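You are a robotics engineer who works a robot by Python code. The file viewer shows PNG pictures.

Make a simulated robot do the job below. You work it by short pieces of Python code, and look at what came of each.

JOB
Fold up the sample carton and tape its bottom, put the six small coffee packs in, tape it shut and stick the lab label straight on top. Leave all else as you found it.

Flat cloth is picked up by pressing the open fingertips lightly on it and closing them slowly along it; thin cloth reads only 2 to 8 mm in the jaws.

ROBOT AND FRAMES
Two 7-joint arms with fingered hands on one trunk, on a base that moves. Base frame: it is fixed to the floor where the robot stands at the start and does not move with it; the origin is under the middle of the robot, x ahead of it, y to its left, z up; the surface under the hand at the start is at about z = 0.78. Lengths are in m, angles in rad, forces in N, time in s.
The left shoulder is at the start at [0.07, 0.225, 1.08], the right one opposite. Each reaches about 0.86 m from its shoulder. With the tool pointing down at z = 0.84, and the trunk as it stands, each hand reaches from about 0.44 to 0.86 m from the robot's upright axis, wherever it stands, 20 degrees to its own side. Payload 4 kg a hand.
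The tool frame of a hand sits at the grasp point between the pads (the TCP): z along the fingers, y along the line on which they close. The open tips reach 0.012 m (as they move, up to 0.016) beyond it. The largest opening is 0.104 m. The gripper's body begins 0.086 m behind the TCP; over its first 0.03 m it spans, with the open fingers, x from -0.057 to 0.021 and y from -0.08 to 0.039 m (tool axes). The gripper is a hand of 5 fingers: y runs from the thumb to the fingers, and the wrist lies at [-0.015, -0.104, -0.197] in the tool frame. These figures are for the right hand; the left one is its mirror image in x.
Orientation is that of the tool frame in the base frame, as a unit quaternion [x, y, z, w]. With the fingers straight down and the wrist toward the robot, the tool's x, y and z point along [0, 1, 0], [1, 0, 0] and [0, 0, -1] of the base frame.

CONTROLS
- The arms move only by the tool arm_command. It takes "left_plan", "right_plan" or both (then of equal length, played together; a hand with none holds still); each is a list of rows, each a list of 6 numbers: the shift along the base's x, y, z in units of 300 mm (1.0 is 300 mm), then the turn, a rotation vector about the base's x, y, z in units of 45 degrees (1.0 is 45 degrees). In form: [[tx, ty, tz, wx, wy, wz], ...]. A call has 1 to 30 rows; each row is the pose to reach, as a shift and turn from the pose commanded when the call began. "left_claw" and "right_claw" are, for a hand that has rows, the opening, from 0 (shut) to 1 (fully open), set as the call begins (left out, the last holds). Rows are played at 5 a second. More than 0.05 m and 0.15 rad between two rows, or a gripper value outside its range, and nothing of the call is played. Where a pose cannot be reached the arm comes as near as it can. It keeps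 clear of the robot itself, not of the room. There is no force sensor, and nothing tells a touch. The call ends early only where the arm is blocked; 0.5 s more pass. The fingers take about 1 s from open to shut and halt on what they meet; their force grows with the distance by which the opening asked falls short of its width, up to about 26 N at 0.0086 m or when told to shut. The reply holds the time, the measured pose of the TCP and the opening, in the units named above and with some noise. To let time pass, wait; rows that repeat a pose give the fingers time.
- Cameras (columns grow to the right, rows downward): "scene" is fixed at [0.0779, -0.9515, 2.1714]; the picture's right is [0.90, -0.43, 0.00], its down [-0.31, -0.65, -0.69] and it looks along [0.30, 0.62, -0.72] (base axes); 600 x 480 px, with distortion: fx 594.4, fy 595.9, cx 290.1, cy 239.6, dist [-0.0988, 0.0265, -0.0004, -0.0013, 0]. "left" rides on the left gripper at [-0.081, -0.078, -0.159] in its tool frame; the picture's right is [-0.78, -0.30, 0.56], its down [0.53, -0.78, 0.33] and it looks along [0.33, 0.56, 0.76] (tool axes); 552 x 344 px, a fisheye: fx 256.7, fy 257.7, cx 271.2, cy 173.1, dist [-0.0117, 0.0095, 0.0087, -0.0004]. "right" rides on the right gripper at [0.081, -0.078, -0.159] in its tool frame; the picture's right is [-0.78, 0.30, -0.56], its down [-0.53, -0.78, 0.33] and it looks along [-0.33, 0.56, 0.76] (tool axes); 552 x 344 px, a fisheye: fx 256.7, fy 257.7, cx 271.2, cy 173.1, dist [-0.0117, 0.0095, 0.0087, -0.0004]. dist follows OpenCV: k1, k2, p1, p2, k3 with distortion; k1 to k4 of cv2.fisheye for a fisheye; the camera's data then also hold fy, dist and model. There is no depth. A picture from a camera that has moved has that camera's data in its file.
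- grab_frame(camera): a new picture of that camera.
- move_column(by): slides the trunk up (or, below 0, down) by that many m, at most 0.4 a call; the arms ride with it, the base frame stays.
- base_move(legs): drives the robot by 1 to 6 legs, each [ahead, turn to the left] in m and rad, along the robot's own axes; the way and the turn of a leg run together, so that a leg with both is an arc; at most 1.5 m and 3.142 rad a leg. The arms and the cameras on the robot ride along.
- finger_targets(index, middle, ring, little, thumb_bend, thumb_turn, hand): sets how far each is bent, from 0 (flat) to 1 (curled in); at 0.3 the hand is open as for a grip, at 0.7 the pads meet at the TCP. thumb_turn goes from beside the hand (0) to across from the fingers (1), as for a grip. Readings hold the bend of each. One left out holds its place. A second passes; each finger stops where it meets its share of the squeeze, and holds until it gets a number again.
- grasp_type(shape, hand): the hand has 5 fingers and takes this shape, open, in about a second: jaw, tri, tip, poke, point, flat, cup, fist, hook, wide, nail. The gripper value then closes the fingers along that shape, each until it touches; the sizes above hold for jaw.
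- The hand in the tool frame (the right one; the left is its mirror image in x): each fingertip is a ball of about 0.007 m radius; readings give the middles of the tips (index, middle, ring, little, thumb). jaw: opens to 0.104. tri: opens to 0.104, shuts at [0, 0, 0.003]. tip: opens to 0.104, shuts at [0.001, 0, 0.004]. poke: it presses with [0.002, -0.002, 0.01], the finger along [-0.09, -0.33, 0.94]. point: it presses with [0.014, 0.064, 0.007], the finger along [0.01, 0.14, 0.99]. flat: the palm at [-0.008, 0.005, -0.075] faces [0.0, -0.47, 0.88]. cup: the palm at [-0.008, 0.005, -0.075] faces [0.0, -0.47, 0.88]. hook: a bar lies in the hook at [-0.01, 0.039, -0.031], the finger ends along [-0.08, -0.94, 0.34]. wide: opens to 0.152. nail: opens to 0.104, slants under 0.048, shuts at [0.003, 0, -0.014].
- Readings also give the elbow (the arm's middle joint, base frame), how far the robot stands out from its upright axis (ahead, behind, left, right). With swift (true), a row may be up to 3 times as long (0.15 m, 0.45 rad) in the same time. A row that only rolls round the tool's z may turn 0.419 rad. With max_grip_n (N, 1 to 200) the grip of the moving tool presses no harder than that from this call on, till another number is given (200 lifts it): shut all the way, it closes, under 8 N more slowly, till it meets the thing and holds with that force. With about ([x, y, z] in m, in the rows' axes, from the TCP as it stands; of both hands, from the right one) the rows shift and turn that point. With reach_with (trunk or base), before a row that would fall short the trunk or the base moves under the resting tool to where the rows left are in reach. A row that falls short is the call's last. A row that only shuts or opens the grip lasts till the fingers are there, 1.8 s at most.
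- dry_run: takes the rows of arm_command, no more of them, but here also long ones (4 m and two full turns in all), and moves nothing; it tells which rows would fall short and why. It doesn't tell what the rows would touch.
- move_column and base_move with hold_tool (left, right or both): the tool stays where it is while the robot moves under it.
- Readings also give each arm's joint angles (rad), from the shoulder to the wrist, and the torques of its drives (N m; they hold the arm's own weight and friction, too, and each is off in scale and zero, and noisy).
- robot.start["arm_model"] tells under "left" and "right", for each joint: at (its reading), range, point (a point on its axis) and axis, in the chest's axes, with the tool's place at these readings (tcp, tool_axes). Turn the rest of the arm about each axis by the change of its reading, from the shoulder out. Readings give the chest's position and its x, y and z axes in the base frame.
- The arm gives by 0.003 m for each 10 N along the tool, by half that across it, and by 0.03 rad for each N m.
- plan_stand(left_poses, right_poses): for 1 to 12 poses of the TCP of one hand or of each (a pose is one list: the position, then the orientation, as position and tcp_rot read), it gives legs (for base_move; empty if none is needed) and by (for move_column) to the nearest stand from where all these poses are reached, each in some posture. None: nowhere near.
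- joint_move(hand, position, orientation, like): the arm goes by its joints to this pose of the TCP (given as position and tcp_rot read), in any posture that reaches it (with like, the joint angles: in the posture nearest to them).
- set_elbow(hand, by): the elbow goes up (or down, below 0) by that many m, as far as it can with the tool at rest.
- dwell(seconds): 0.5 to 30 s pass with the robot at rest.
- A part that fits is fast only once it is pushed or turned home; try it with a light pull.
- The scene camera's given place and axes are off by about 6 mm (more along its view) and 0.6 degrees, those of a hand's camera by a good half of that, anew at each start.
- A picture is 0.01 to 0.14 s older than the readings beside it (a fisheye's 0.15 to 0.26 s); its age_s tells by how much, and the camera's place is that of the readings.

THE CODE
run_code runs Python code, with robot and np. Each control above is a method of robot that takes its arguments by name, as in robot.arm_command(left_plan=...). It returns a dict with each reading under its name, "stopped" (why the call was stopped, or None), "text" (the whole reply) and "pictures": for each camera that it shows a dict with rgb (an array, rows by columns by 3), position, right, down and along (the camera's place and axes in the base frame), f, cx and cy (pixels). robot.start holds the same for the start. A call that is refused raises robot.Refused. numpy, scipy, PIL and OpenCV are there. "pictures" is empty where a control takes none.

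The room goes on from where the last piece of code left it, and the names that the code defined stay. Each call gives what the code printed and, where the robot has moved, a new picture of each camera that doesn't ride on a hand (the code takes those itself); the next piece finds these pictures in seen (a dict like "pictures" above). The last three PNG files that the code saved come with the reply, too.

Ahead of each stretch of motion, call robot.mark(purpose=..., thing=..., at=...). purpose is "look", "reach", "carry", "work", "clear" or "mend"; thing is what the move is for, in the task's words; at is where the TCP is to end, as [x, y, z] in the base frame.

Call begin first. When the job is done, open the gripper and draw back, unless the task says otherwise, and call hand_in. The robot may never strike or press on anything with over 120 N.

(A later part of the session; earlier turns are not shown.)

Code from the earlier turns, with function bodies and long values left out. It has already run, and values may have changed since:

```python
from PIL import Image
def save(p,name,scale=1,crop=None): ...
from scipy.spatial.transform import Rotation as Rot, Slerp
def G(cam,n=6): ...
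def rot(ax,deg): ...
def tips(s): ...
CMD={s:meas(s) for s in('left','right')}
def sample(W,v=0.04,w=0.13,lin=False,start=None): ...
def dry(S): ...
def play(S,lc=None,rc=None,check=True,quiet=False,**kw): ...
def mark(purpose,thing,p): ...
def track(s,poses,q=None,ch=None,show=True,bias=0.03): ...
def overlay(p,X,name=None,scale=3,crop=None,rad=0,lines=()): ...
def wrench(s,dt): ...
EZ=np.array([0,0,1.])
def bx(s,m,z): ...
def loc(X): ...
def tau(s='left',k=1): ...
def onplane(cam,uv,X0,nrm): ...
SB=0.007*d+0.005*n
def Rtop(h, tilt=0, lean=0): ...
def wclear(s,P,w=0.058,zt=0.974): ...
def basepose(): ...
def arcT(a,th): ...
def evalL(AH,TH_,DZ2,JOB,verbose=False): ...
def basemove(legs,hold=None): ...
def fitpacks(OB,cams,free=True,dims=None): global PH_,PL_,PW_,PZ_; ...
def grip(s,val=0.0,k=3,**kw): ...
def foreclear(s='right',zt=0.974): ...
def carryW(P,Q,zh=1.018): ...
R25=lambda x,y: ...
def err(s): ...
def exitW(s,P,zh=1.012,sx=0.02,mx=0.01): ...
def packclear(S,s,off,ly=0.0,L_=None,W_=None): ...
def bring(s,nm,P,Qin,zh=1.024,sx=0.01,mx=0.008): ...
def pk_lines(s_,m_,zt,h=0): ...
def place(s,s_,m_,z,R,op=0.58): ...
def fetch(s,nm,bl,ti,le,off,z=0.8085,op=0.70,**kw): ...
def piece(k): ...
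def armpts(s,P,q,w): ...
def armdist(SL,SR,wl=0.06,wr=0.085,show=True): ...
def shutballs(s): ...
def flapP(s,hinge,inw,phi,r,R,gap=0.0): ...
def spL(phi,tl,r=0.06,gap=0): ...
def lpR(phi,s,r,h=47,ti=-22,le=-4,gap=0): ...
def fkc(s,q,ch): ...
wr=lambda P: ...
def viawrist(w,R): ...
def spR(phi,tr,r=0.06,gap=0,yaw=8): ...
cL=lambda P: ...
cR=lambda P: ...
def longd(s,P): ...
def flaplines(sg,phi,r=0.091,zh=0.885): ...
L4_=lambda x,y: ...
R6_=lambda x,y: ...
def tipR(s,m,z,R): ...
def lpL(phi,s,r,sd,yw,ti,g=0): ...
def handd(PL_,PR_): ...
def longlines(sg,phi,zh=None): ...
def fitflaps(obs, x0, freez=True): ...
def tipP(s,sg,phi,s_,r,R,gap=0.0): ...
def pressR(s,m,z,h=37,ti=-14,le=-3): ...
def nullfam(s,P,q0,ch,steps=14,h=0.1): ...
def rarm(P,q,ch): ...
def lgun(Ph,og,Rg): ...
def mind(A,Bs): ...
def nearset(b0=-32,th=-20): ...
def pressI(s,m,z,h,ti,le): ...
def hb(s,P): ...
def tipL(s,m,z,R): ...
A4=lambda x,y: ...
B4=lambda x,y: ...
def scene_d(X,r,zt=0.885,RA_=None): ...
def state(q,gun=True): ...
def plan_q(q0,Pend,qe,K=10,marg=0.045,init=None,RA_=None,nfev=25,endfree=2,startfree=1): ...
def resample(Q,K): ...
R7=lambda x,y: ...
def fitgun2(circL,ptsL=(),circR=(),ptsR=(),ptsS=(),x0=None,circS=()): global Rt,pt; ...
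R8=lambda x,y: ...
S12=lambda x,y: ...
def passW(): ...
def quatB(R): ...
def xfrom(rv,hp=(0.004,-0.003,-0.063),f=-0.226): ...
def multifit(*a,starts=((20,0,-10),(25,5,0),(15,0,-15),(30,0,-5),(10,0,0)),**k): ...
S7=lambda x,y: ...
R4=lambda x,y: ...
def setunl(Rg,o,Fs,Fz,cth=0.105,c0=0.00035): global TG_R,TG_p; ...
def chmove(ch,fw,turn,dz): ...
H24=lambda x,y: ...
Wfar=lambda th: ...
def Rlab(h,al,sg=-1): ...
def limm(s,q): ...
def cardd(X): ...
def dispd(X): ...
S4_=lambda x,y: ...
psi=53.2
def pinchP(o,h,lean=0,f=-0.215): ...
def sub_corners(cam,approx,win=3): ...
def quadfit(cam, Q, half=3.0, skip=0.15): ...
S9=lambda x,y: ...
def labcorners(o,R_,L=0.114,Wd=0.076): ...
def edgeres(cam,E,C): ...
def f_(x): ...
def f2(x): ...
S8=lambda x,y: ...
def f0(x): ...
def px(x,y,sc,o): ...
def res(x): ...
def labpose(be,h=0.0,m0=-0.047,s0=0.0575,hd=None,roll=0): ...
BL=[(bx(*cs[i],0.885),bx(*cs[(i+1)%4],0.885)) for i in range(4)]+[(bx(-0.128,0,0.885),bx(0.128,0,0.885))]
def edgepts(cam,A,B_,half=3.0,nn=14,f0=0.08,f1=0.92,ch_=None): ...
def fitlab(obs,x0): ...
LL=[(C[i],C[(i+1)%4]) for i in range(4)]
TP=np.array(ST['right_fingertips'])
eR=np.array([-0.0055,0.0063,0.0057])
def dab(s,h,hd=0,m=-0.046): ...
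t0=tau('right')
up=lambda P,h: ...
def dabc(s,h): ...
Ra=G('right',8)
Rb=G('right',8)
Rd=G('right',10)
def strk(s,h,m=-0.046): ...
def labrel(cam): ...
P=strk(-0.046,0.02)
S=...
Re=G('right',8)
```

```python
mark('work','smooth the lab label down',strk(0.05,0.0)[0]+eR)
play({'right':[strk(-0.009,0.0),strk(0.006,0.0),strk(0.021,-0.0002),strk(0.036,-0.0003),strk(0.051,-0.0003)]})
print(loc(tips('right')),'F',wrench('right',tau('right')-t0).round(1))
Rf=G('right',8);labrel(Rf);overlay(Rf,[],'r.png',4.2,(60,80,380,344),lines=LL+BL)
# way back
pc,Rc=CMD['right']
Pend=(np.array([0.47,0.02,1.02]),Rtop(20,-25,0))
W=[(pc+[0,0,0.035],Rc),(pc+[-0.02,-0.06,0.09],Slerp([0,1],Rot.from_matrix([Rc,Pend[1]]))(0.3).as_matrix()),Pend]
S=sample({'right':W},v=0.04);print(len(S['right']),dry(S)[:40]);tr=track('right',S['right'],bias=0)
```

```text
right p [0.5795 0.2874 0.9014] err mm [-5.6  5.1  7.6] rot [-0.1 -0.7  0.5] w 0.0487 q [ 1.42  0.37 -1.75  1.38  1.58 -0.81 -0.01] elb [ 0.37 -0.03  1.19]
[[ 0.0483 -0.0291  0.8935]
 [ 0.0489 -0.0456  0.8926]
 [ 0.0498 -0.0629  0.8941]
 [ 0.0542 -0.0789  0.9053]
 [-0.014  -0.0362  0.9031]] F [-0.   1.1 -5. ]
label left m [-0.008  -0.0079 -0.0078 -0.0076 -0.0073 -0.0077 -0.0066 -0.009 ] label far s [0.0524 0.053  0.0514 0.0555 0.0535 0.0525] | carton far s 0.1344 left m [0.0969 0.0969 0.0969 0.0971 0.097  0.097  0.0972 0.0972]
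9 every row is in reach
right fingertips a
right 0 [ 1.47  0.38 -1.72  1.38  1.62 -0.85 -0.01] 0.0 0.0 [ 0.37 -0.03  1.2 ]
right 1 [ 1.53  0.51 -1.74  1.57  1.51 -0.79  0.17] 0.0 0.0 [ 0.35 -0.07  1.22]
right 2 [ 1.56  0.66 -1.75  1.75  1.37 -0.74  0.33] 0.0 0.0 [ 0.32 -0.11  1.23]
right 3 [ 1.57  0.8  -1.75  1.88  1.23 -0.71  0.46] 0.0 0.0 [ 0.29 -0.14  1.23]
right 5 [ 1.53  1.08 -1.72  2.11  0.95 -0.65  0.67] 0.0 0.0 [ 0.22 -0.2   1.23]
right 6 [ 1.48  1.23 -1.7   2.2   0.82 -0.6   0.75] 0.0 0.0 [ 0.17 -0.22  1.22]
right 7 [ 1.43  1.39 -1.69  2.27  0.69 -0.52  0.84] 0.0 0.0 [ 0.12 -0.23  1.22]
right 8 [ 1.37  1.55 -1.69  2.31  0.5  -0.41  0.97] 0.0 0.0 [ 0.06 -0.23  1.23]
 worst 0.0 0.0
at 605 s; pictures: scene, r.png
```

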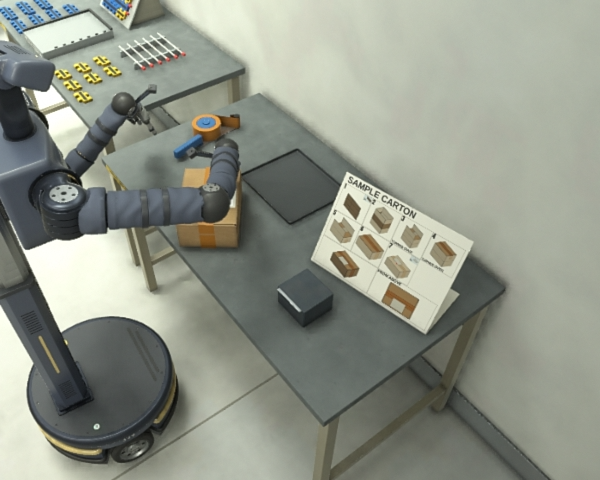

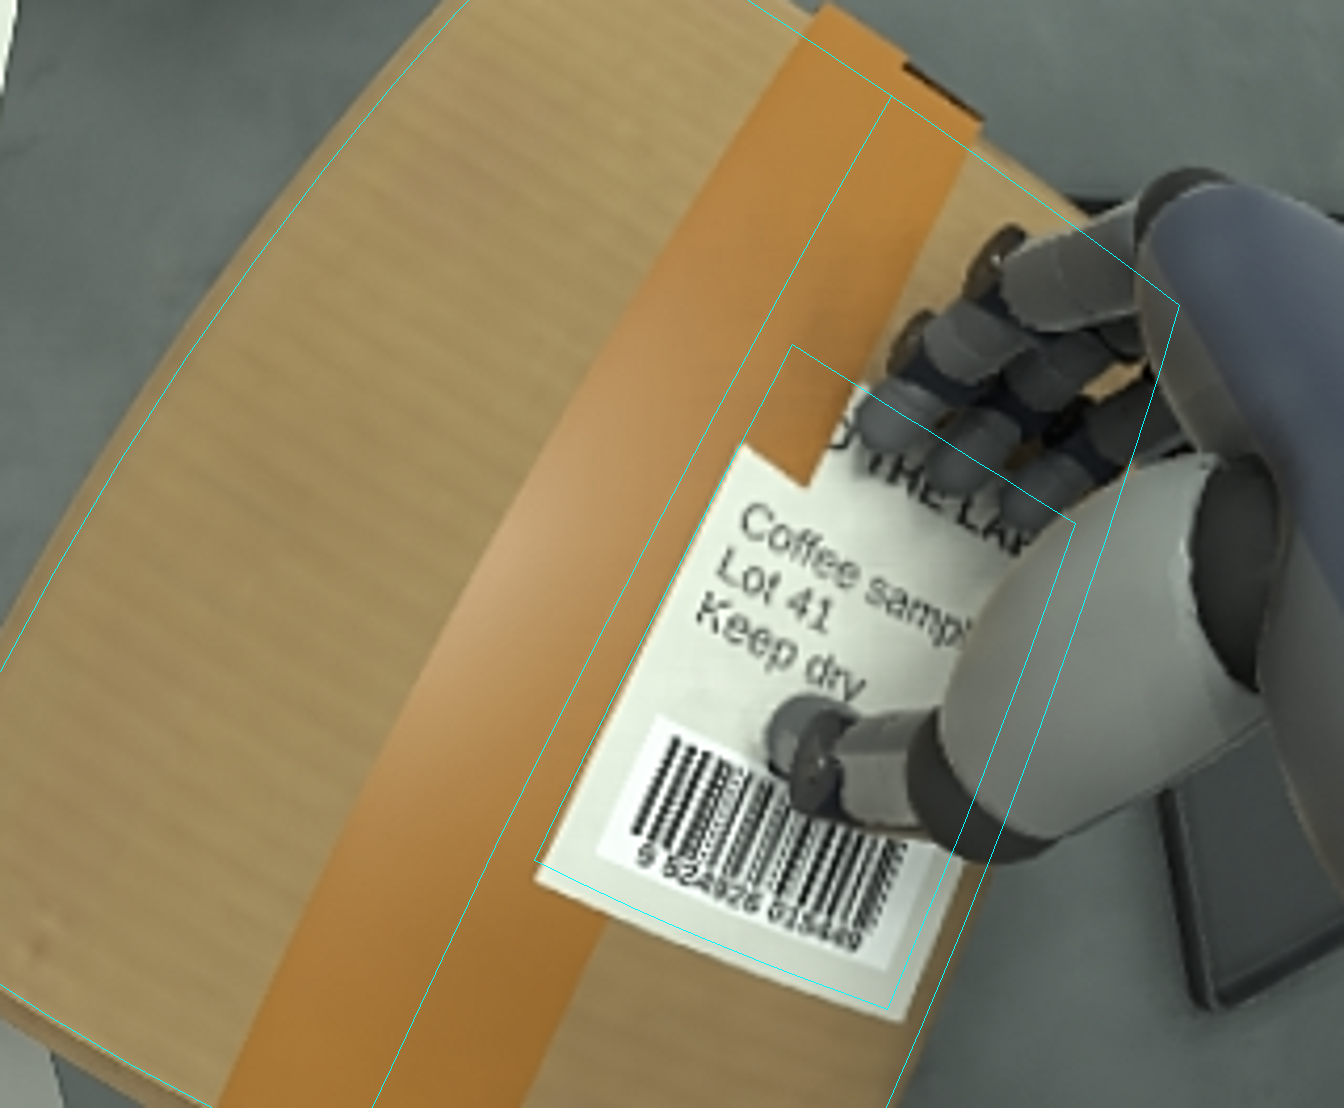

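```python
pc,Rc=CMD['right']
Pend=(np.array([0.50,0.03,1.0]),Rtop(28,-28,0))
mark('clear','lab label and carton',Pend[0])
W=[(pc+[0,0,0.035],Rc),(pc+[-0.02,-0.06,0.085],Slerp([0,1],Rot.from_matrix([Rc,Pend[1]]))(0.3).as_matrix()),Pend]
S=sample({'right':W},v=0.04)
play({'right':S['right'][:1]},quiet=True)
play({'right':S['right'][1:]},rc=1.0)
Sc=G('scene',12);Rc_=G('right',12)
Sb=dict(Sc);Sb['position']=Sc['position']-SB
save(Sc,'s.png',12,(165,155,260,260))
save(Rc_,'r.png',2.4)
save(Sc,'s2.png',3,(90,80,520,430))
```

```text
right p [0.4926 0.0371 1.005 ] err mm [-7.4  7.1  5. ] rot [-0.5 -0.4  0.3] w 0.1033 q [ 1.18  1.47 -1.55  2.19  0.52 -0.23  0.85] elb [ 0.09 -0.23  1.22]
at 608 s; pictures: scene, s.png, r.png, s2.png
```

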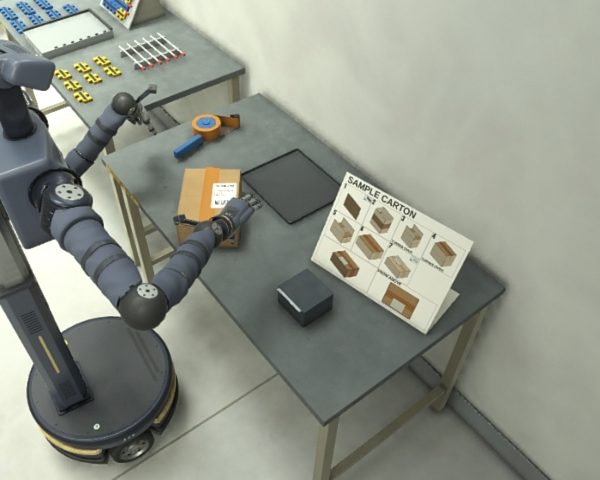

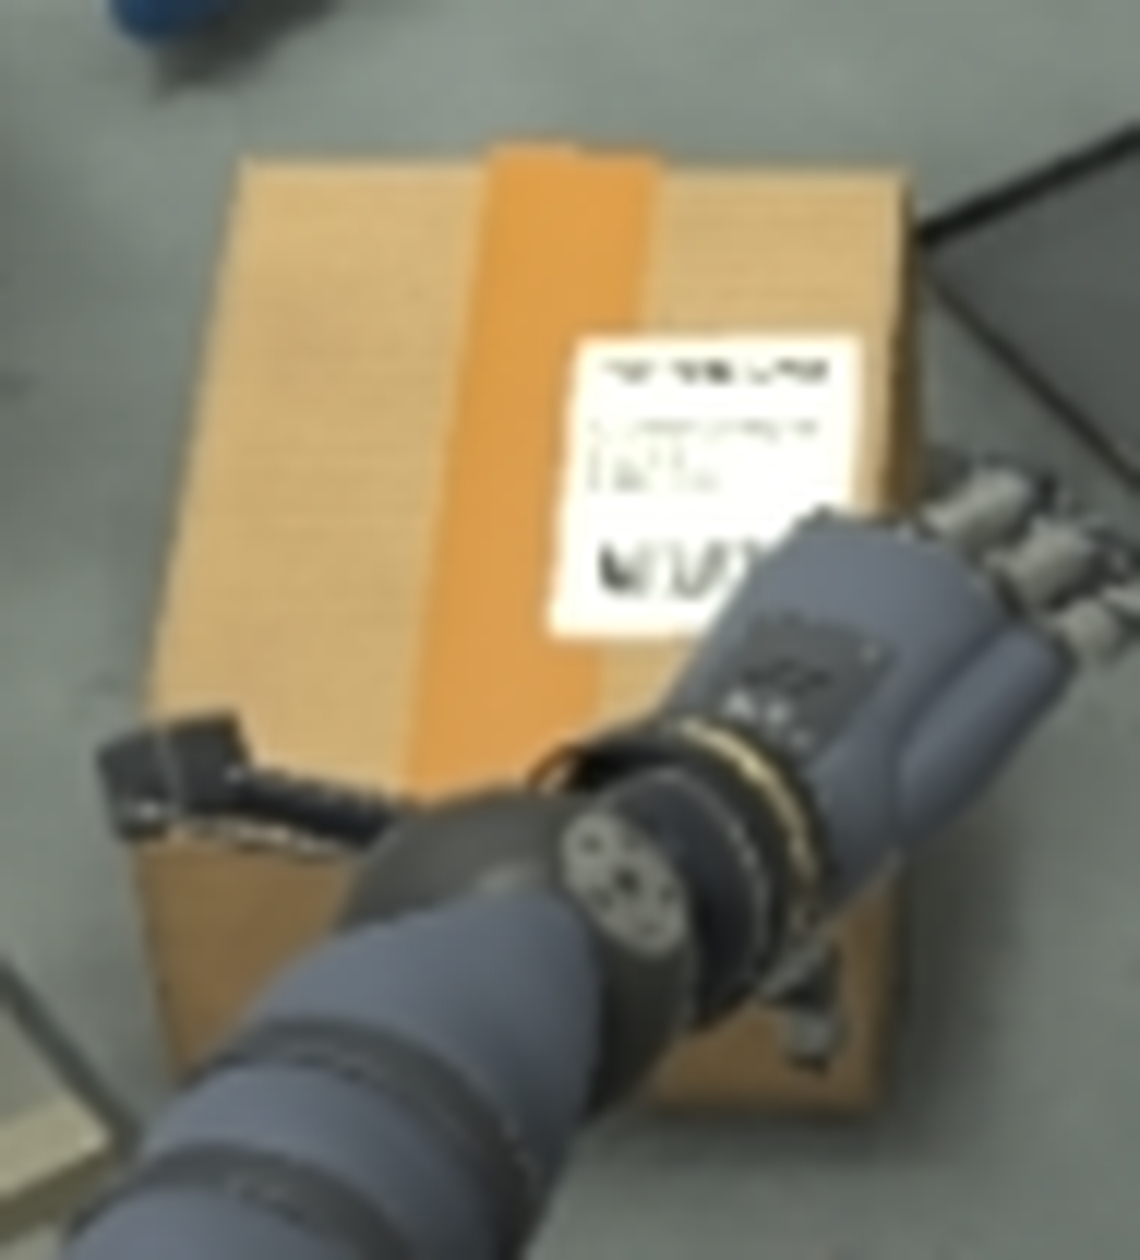

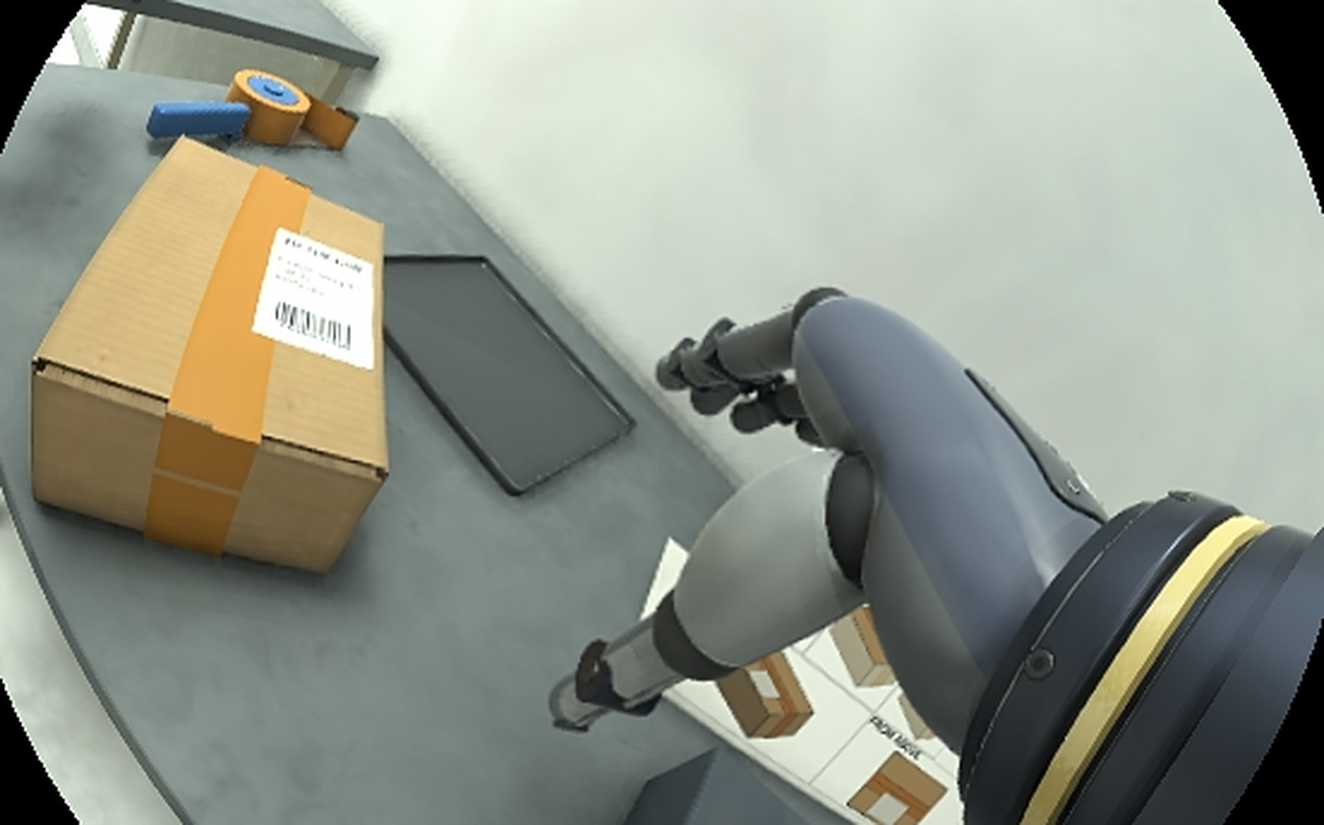

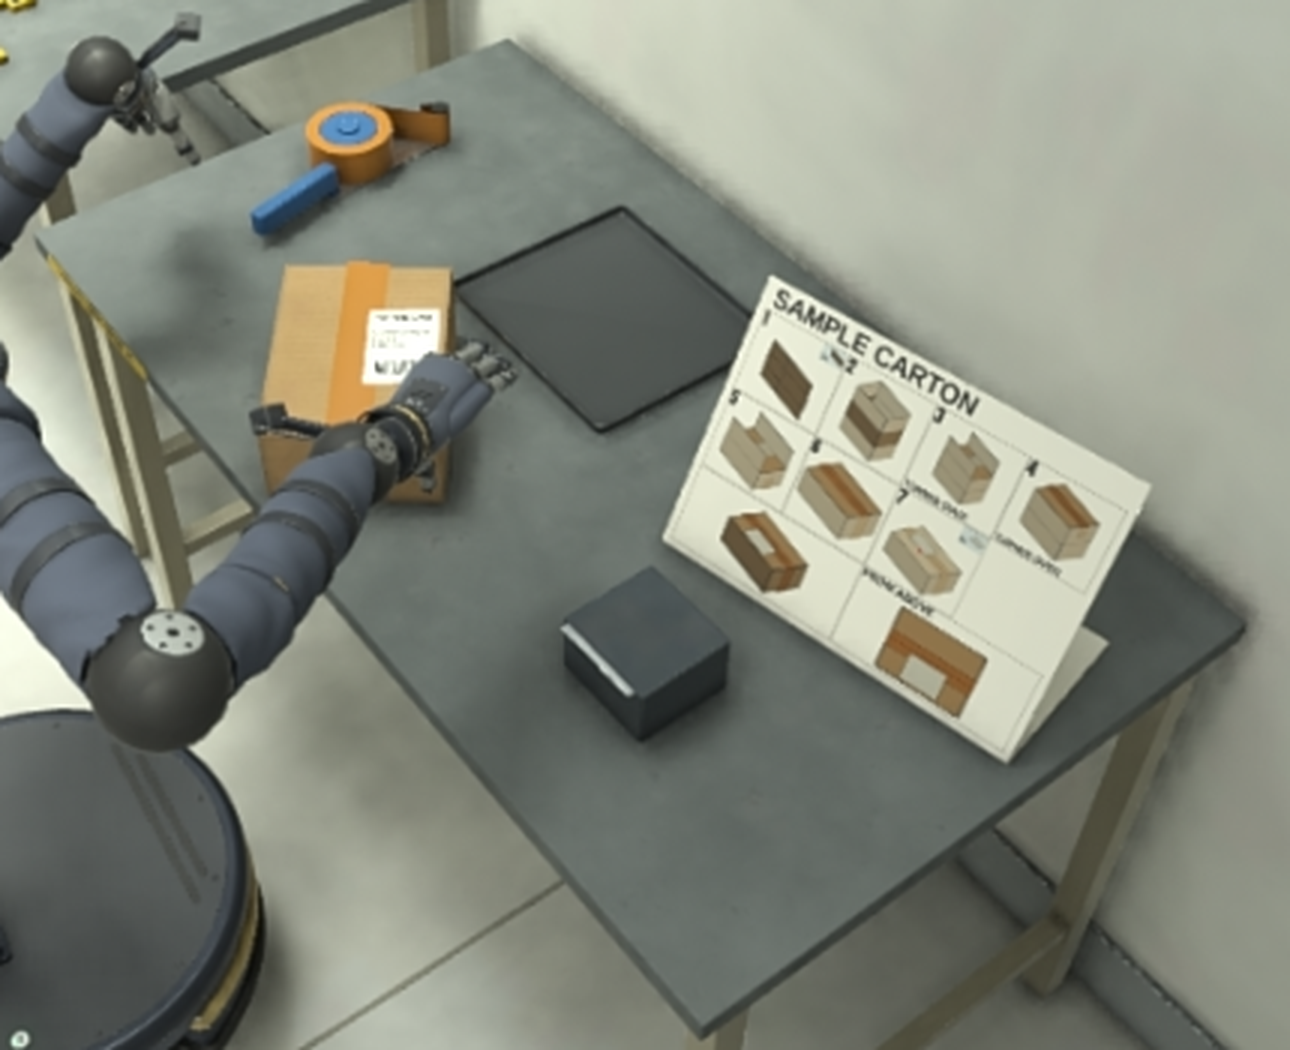

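```python
C_=labcorners(bx(-0.002,-0.046,0.885),rot(EZ,psi),0.115,0.077)
def hd(cam,A,B_,half,f0=0.1,f1=0.9):
    P=loc([onplane(cam,p,A,EZ) for p in edgepts(cam,A,B_,half,14,f0,f1)]);k=np.polyfit(P[:,0],P[:,1],1);return np.degrees(np.arctan(k[0])).round(2),k[1].round(4)
for nm,cam,h in (('right',Rc_,2.5),('scene',Sb,2.0)):
    print(nm,'label left',hd(cam,C_[0],C_[1],h),'carton left',hd(cam,bx(-0.10,0.094,0.885),bx(0.12,0.094,0.885),h+1))
s0=np.asarray(robot.start['pictures']['scene']['rgb']).astype(np.uint8);s1=np.asarray(Sc['rgb']).astype(np.uint8)
im=np.concatenate([s0[:400,:520],((s0[:400,:520].astype(int)+s1[:400,:520])//2).astype(np.uint8)],1)
Image.fromarray(im).resize((1560,600),Image.LANCZOS).save('cmp.png')
g=np.concatenate([s0[95:175,160:260],s1[95:175,160:260]],1);Image.fromarray(g).resize((1400,560),Image.LANCZOS).save('g.png')
g=np.concatenate([s0[0:130,0:260],s1[0:130,0:260]],0);Image.fromarray(g).resize((1040,1040),Image.LANCZOS).save('nb.png')
```

```text
right label left (np.float64(0.59), np.float64(-0.0041)) carton left (np.float64(0.27), np.float64(0.0988))
scene label left (np.float64(1.1), np.float64(-0.007)) carton left (np.float64(0.33), np.float64(0.0934))
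at 608 s; pictures: cmp.png, g.png, nb.png
```

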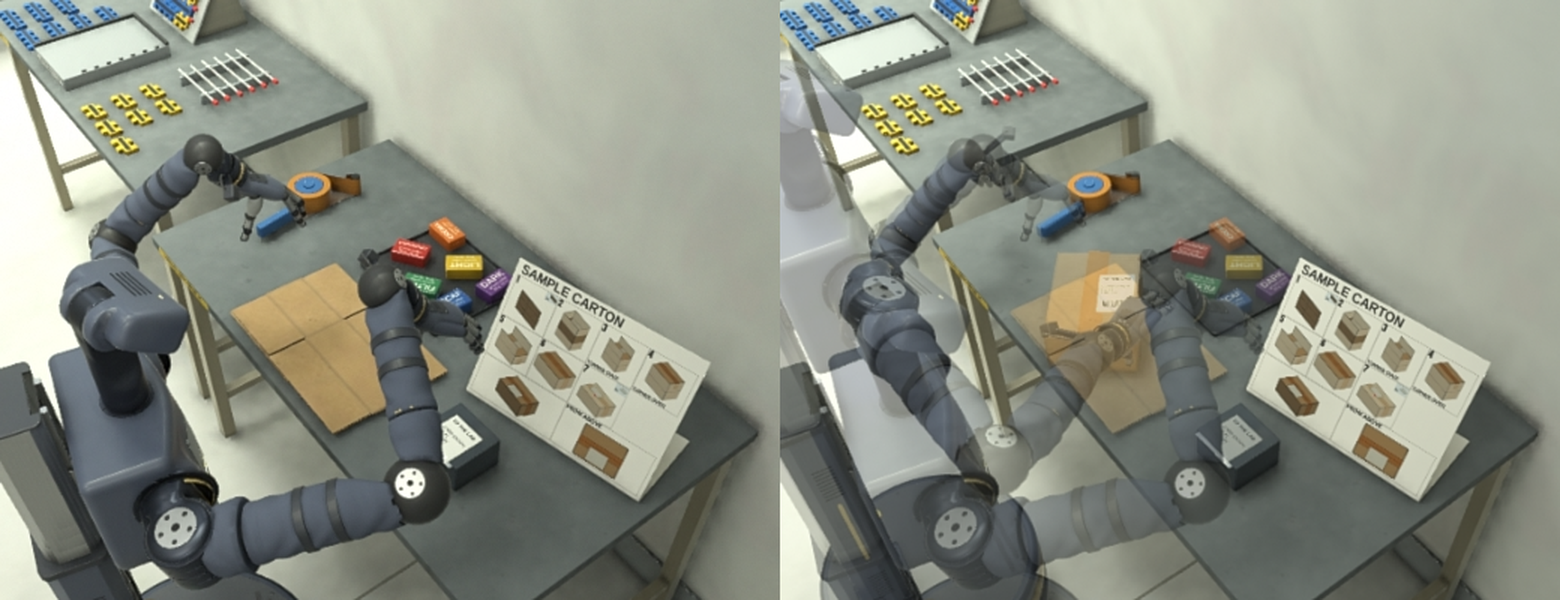

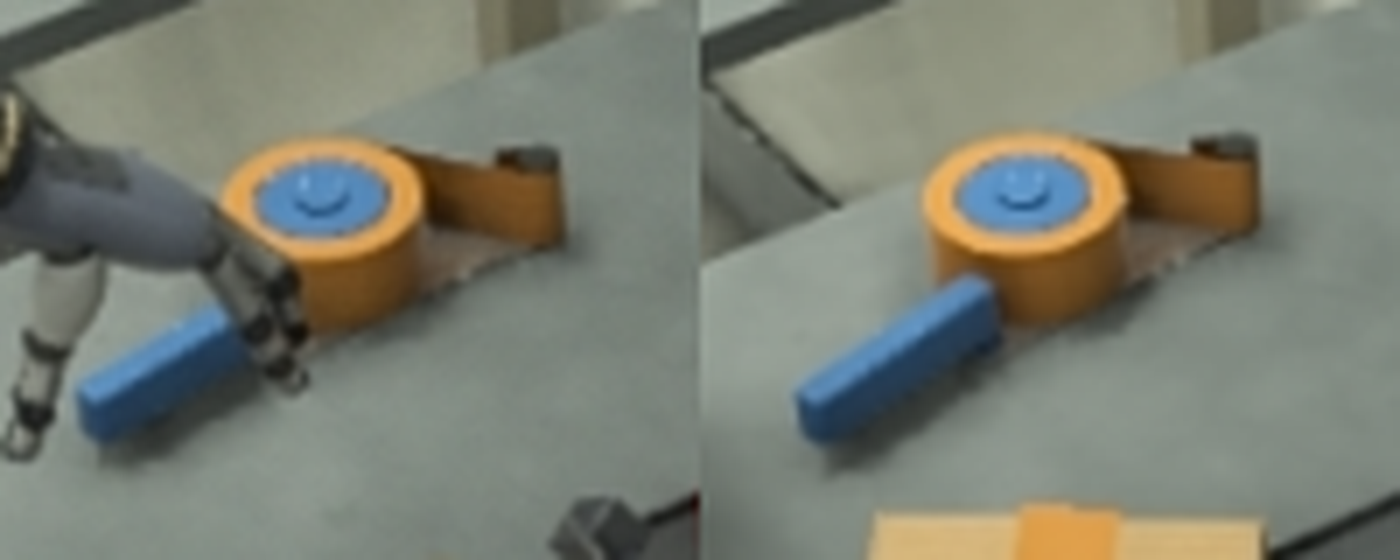

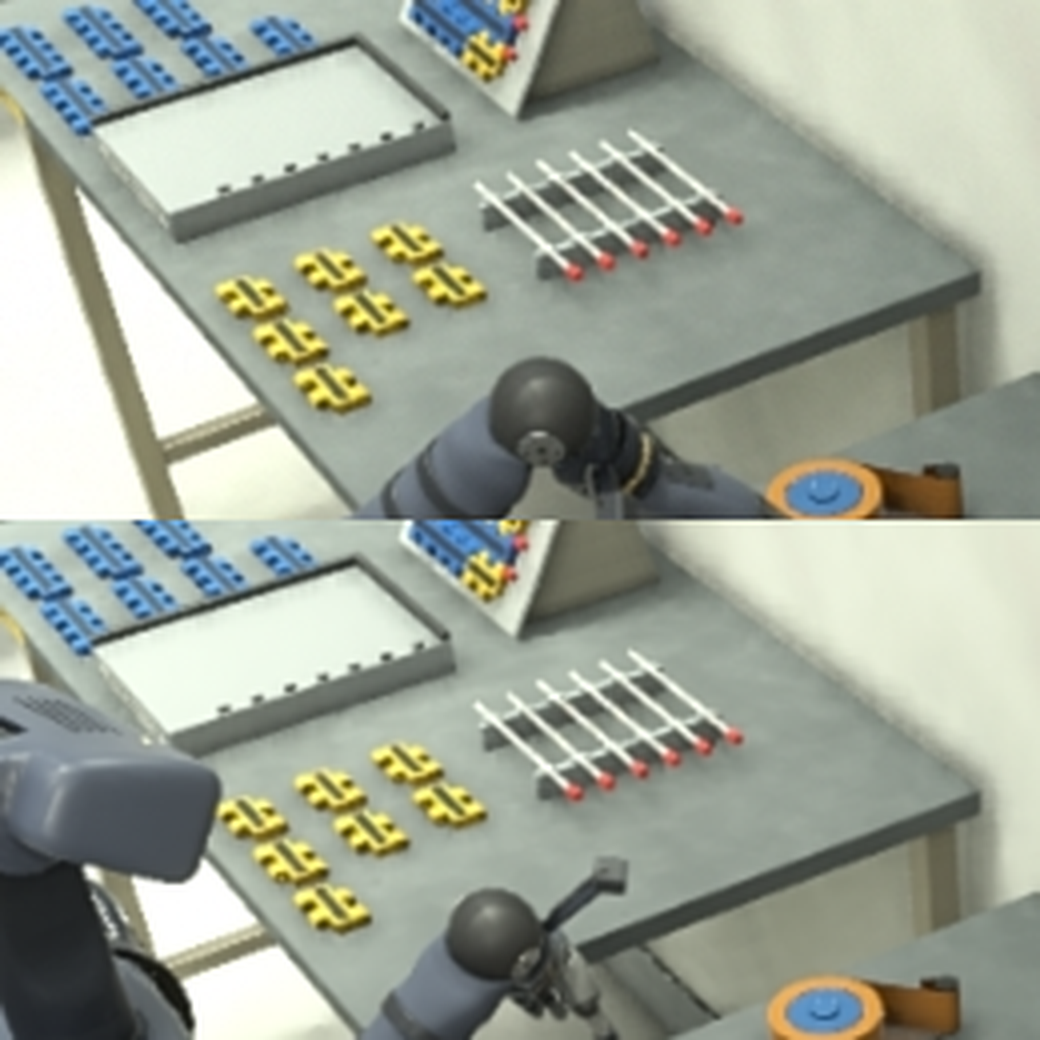

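Request:
hand_in()

```text
Handed in.
```

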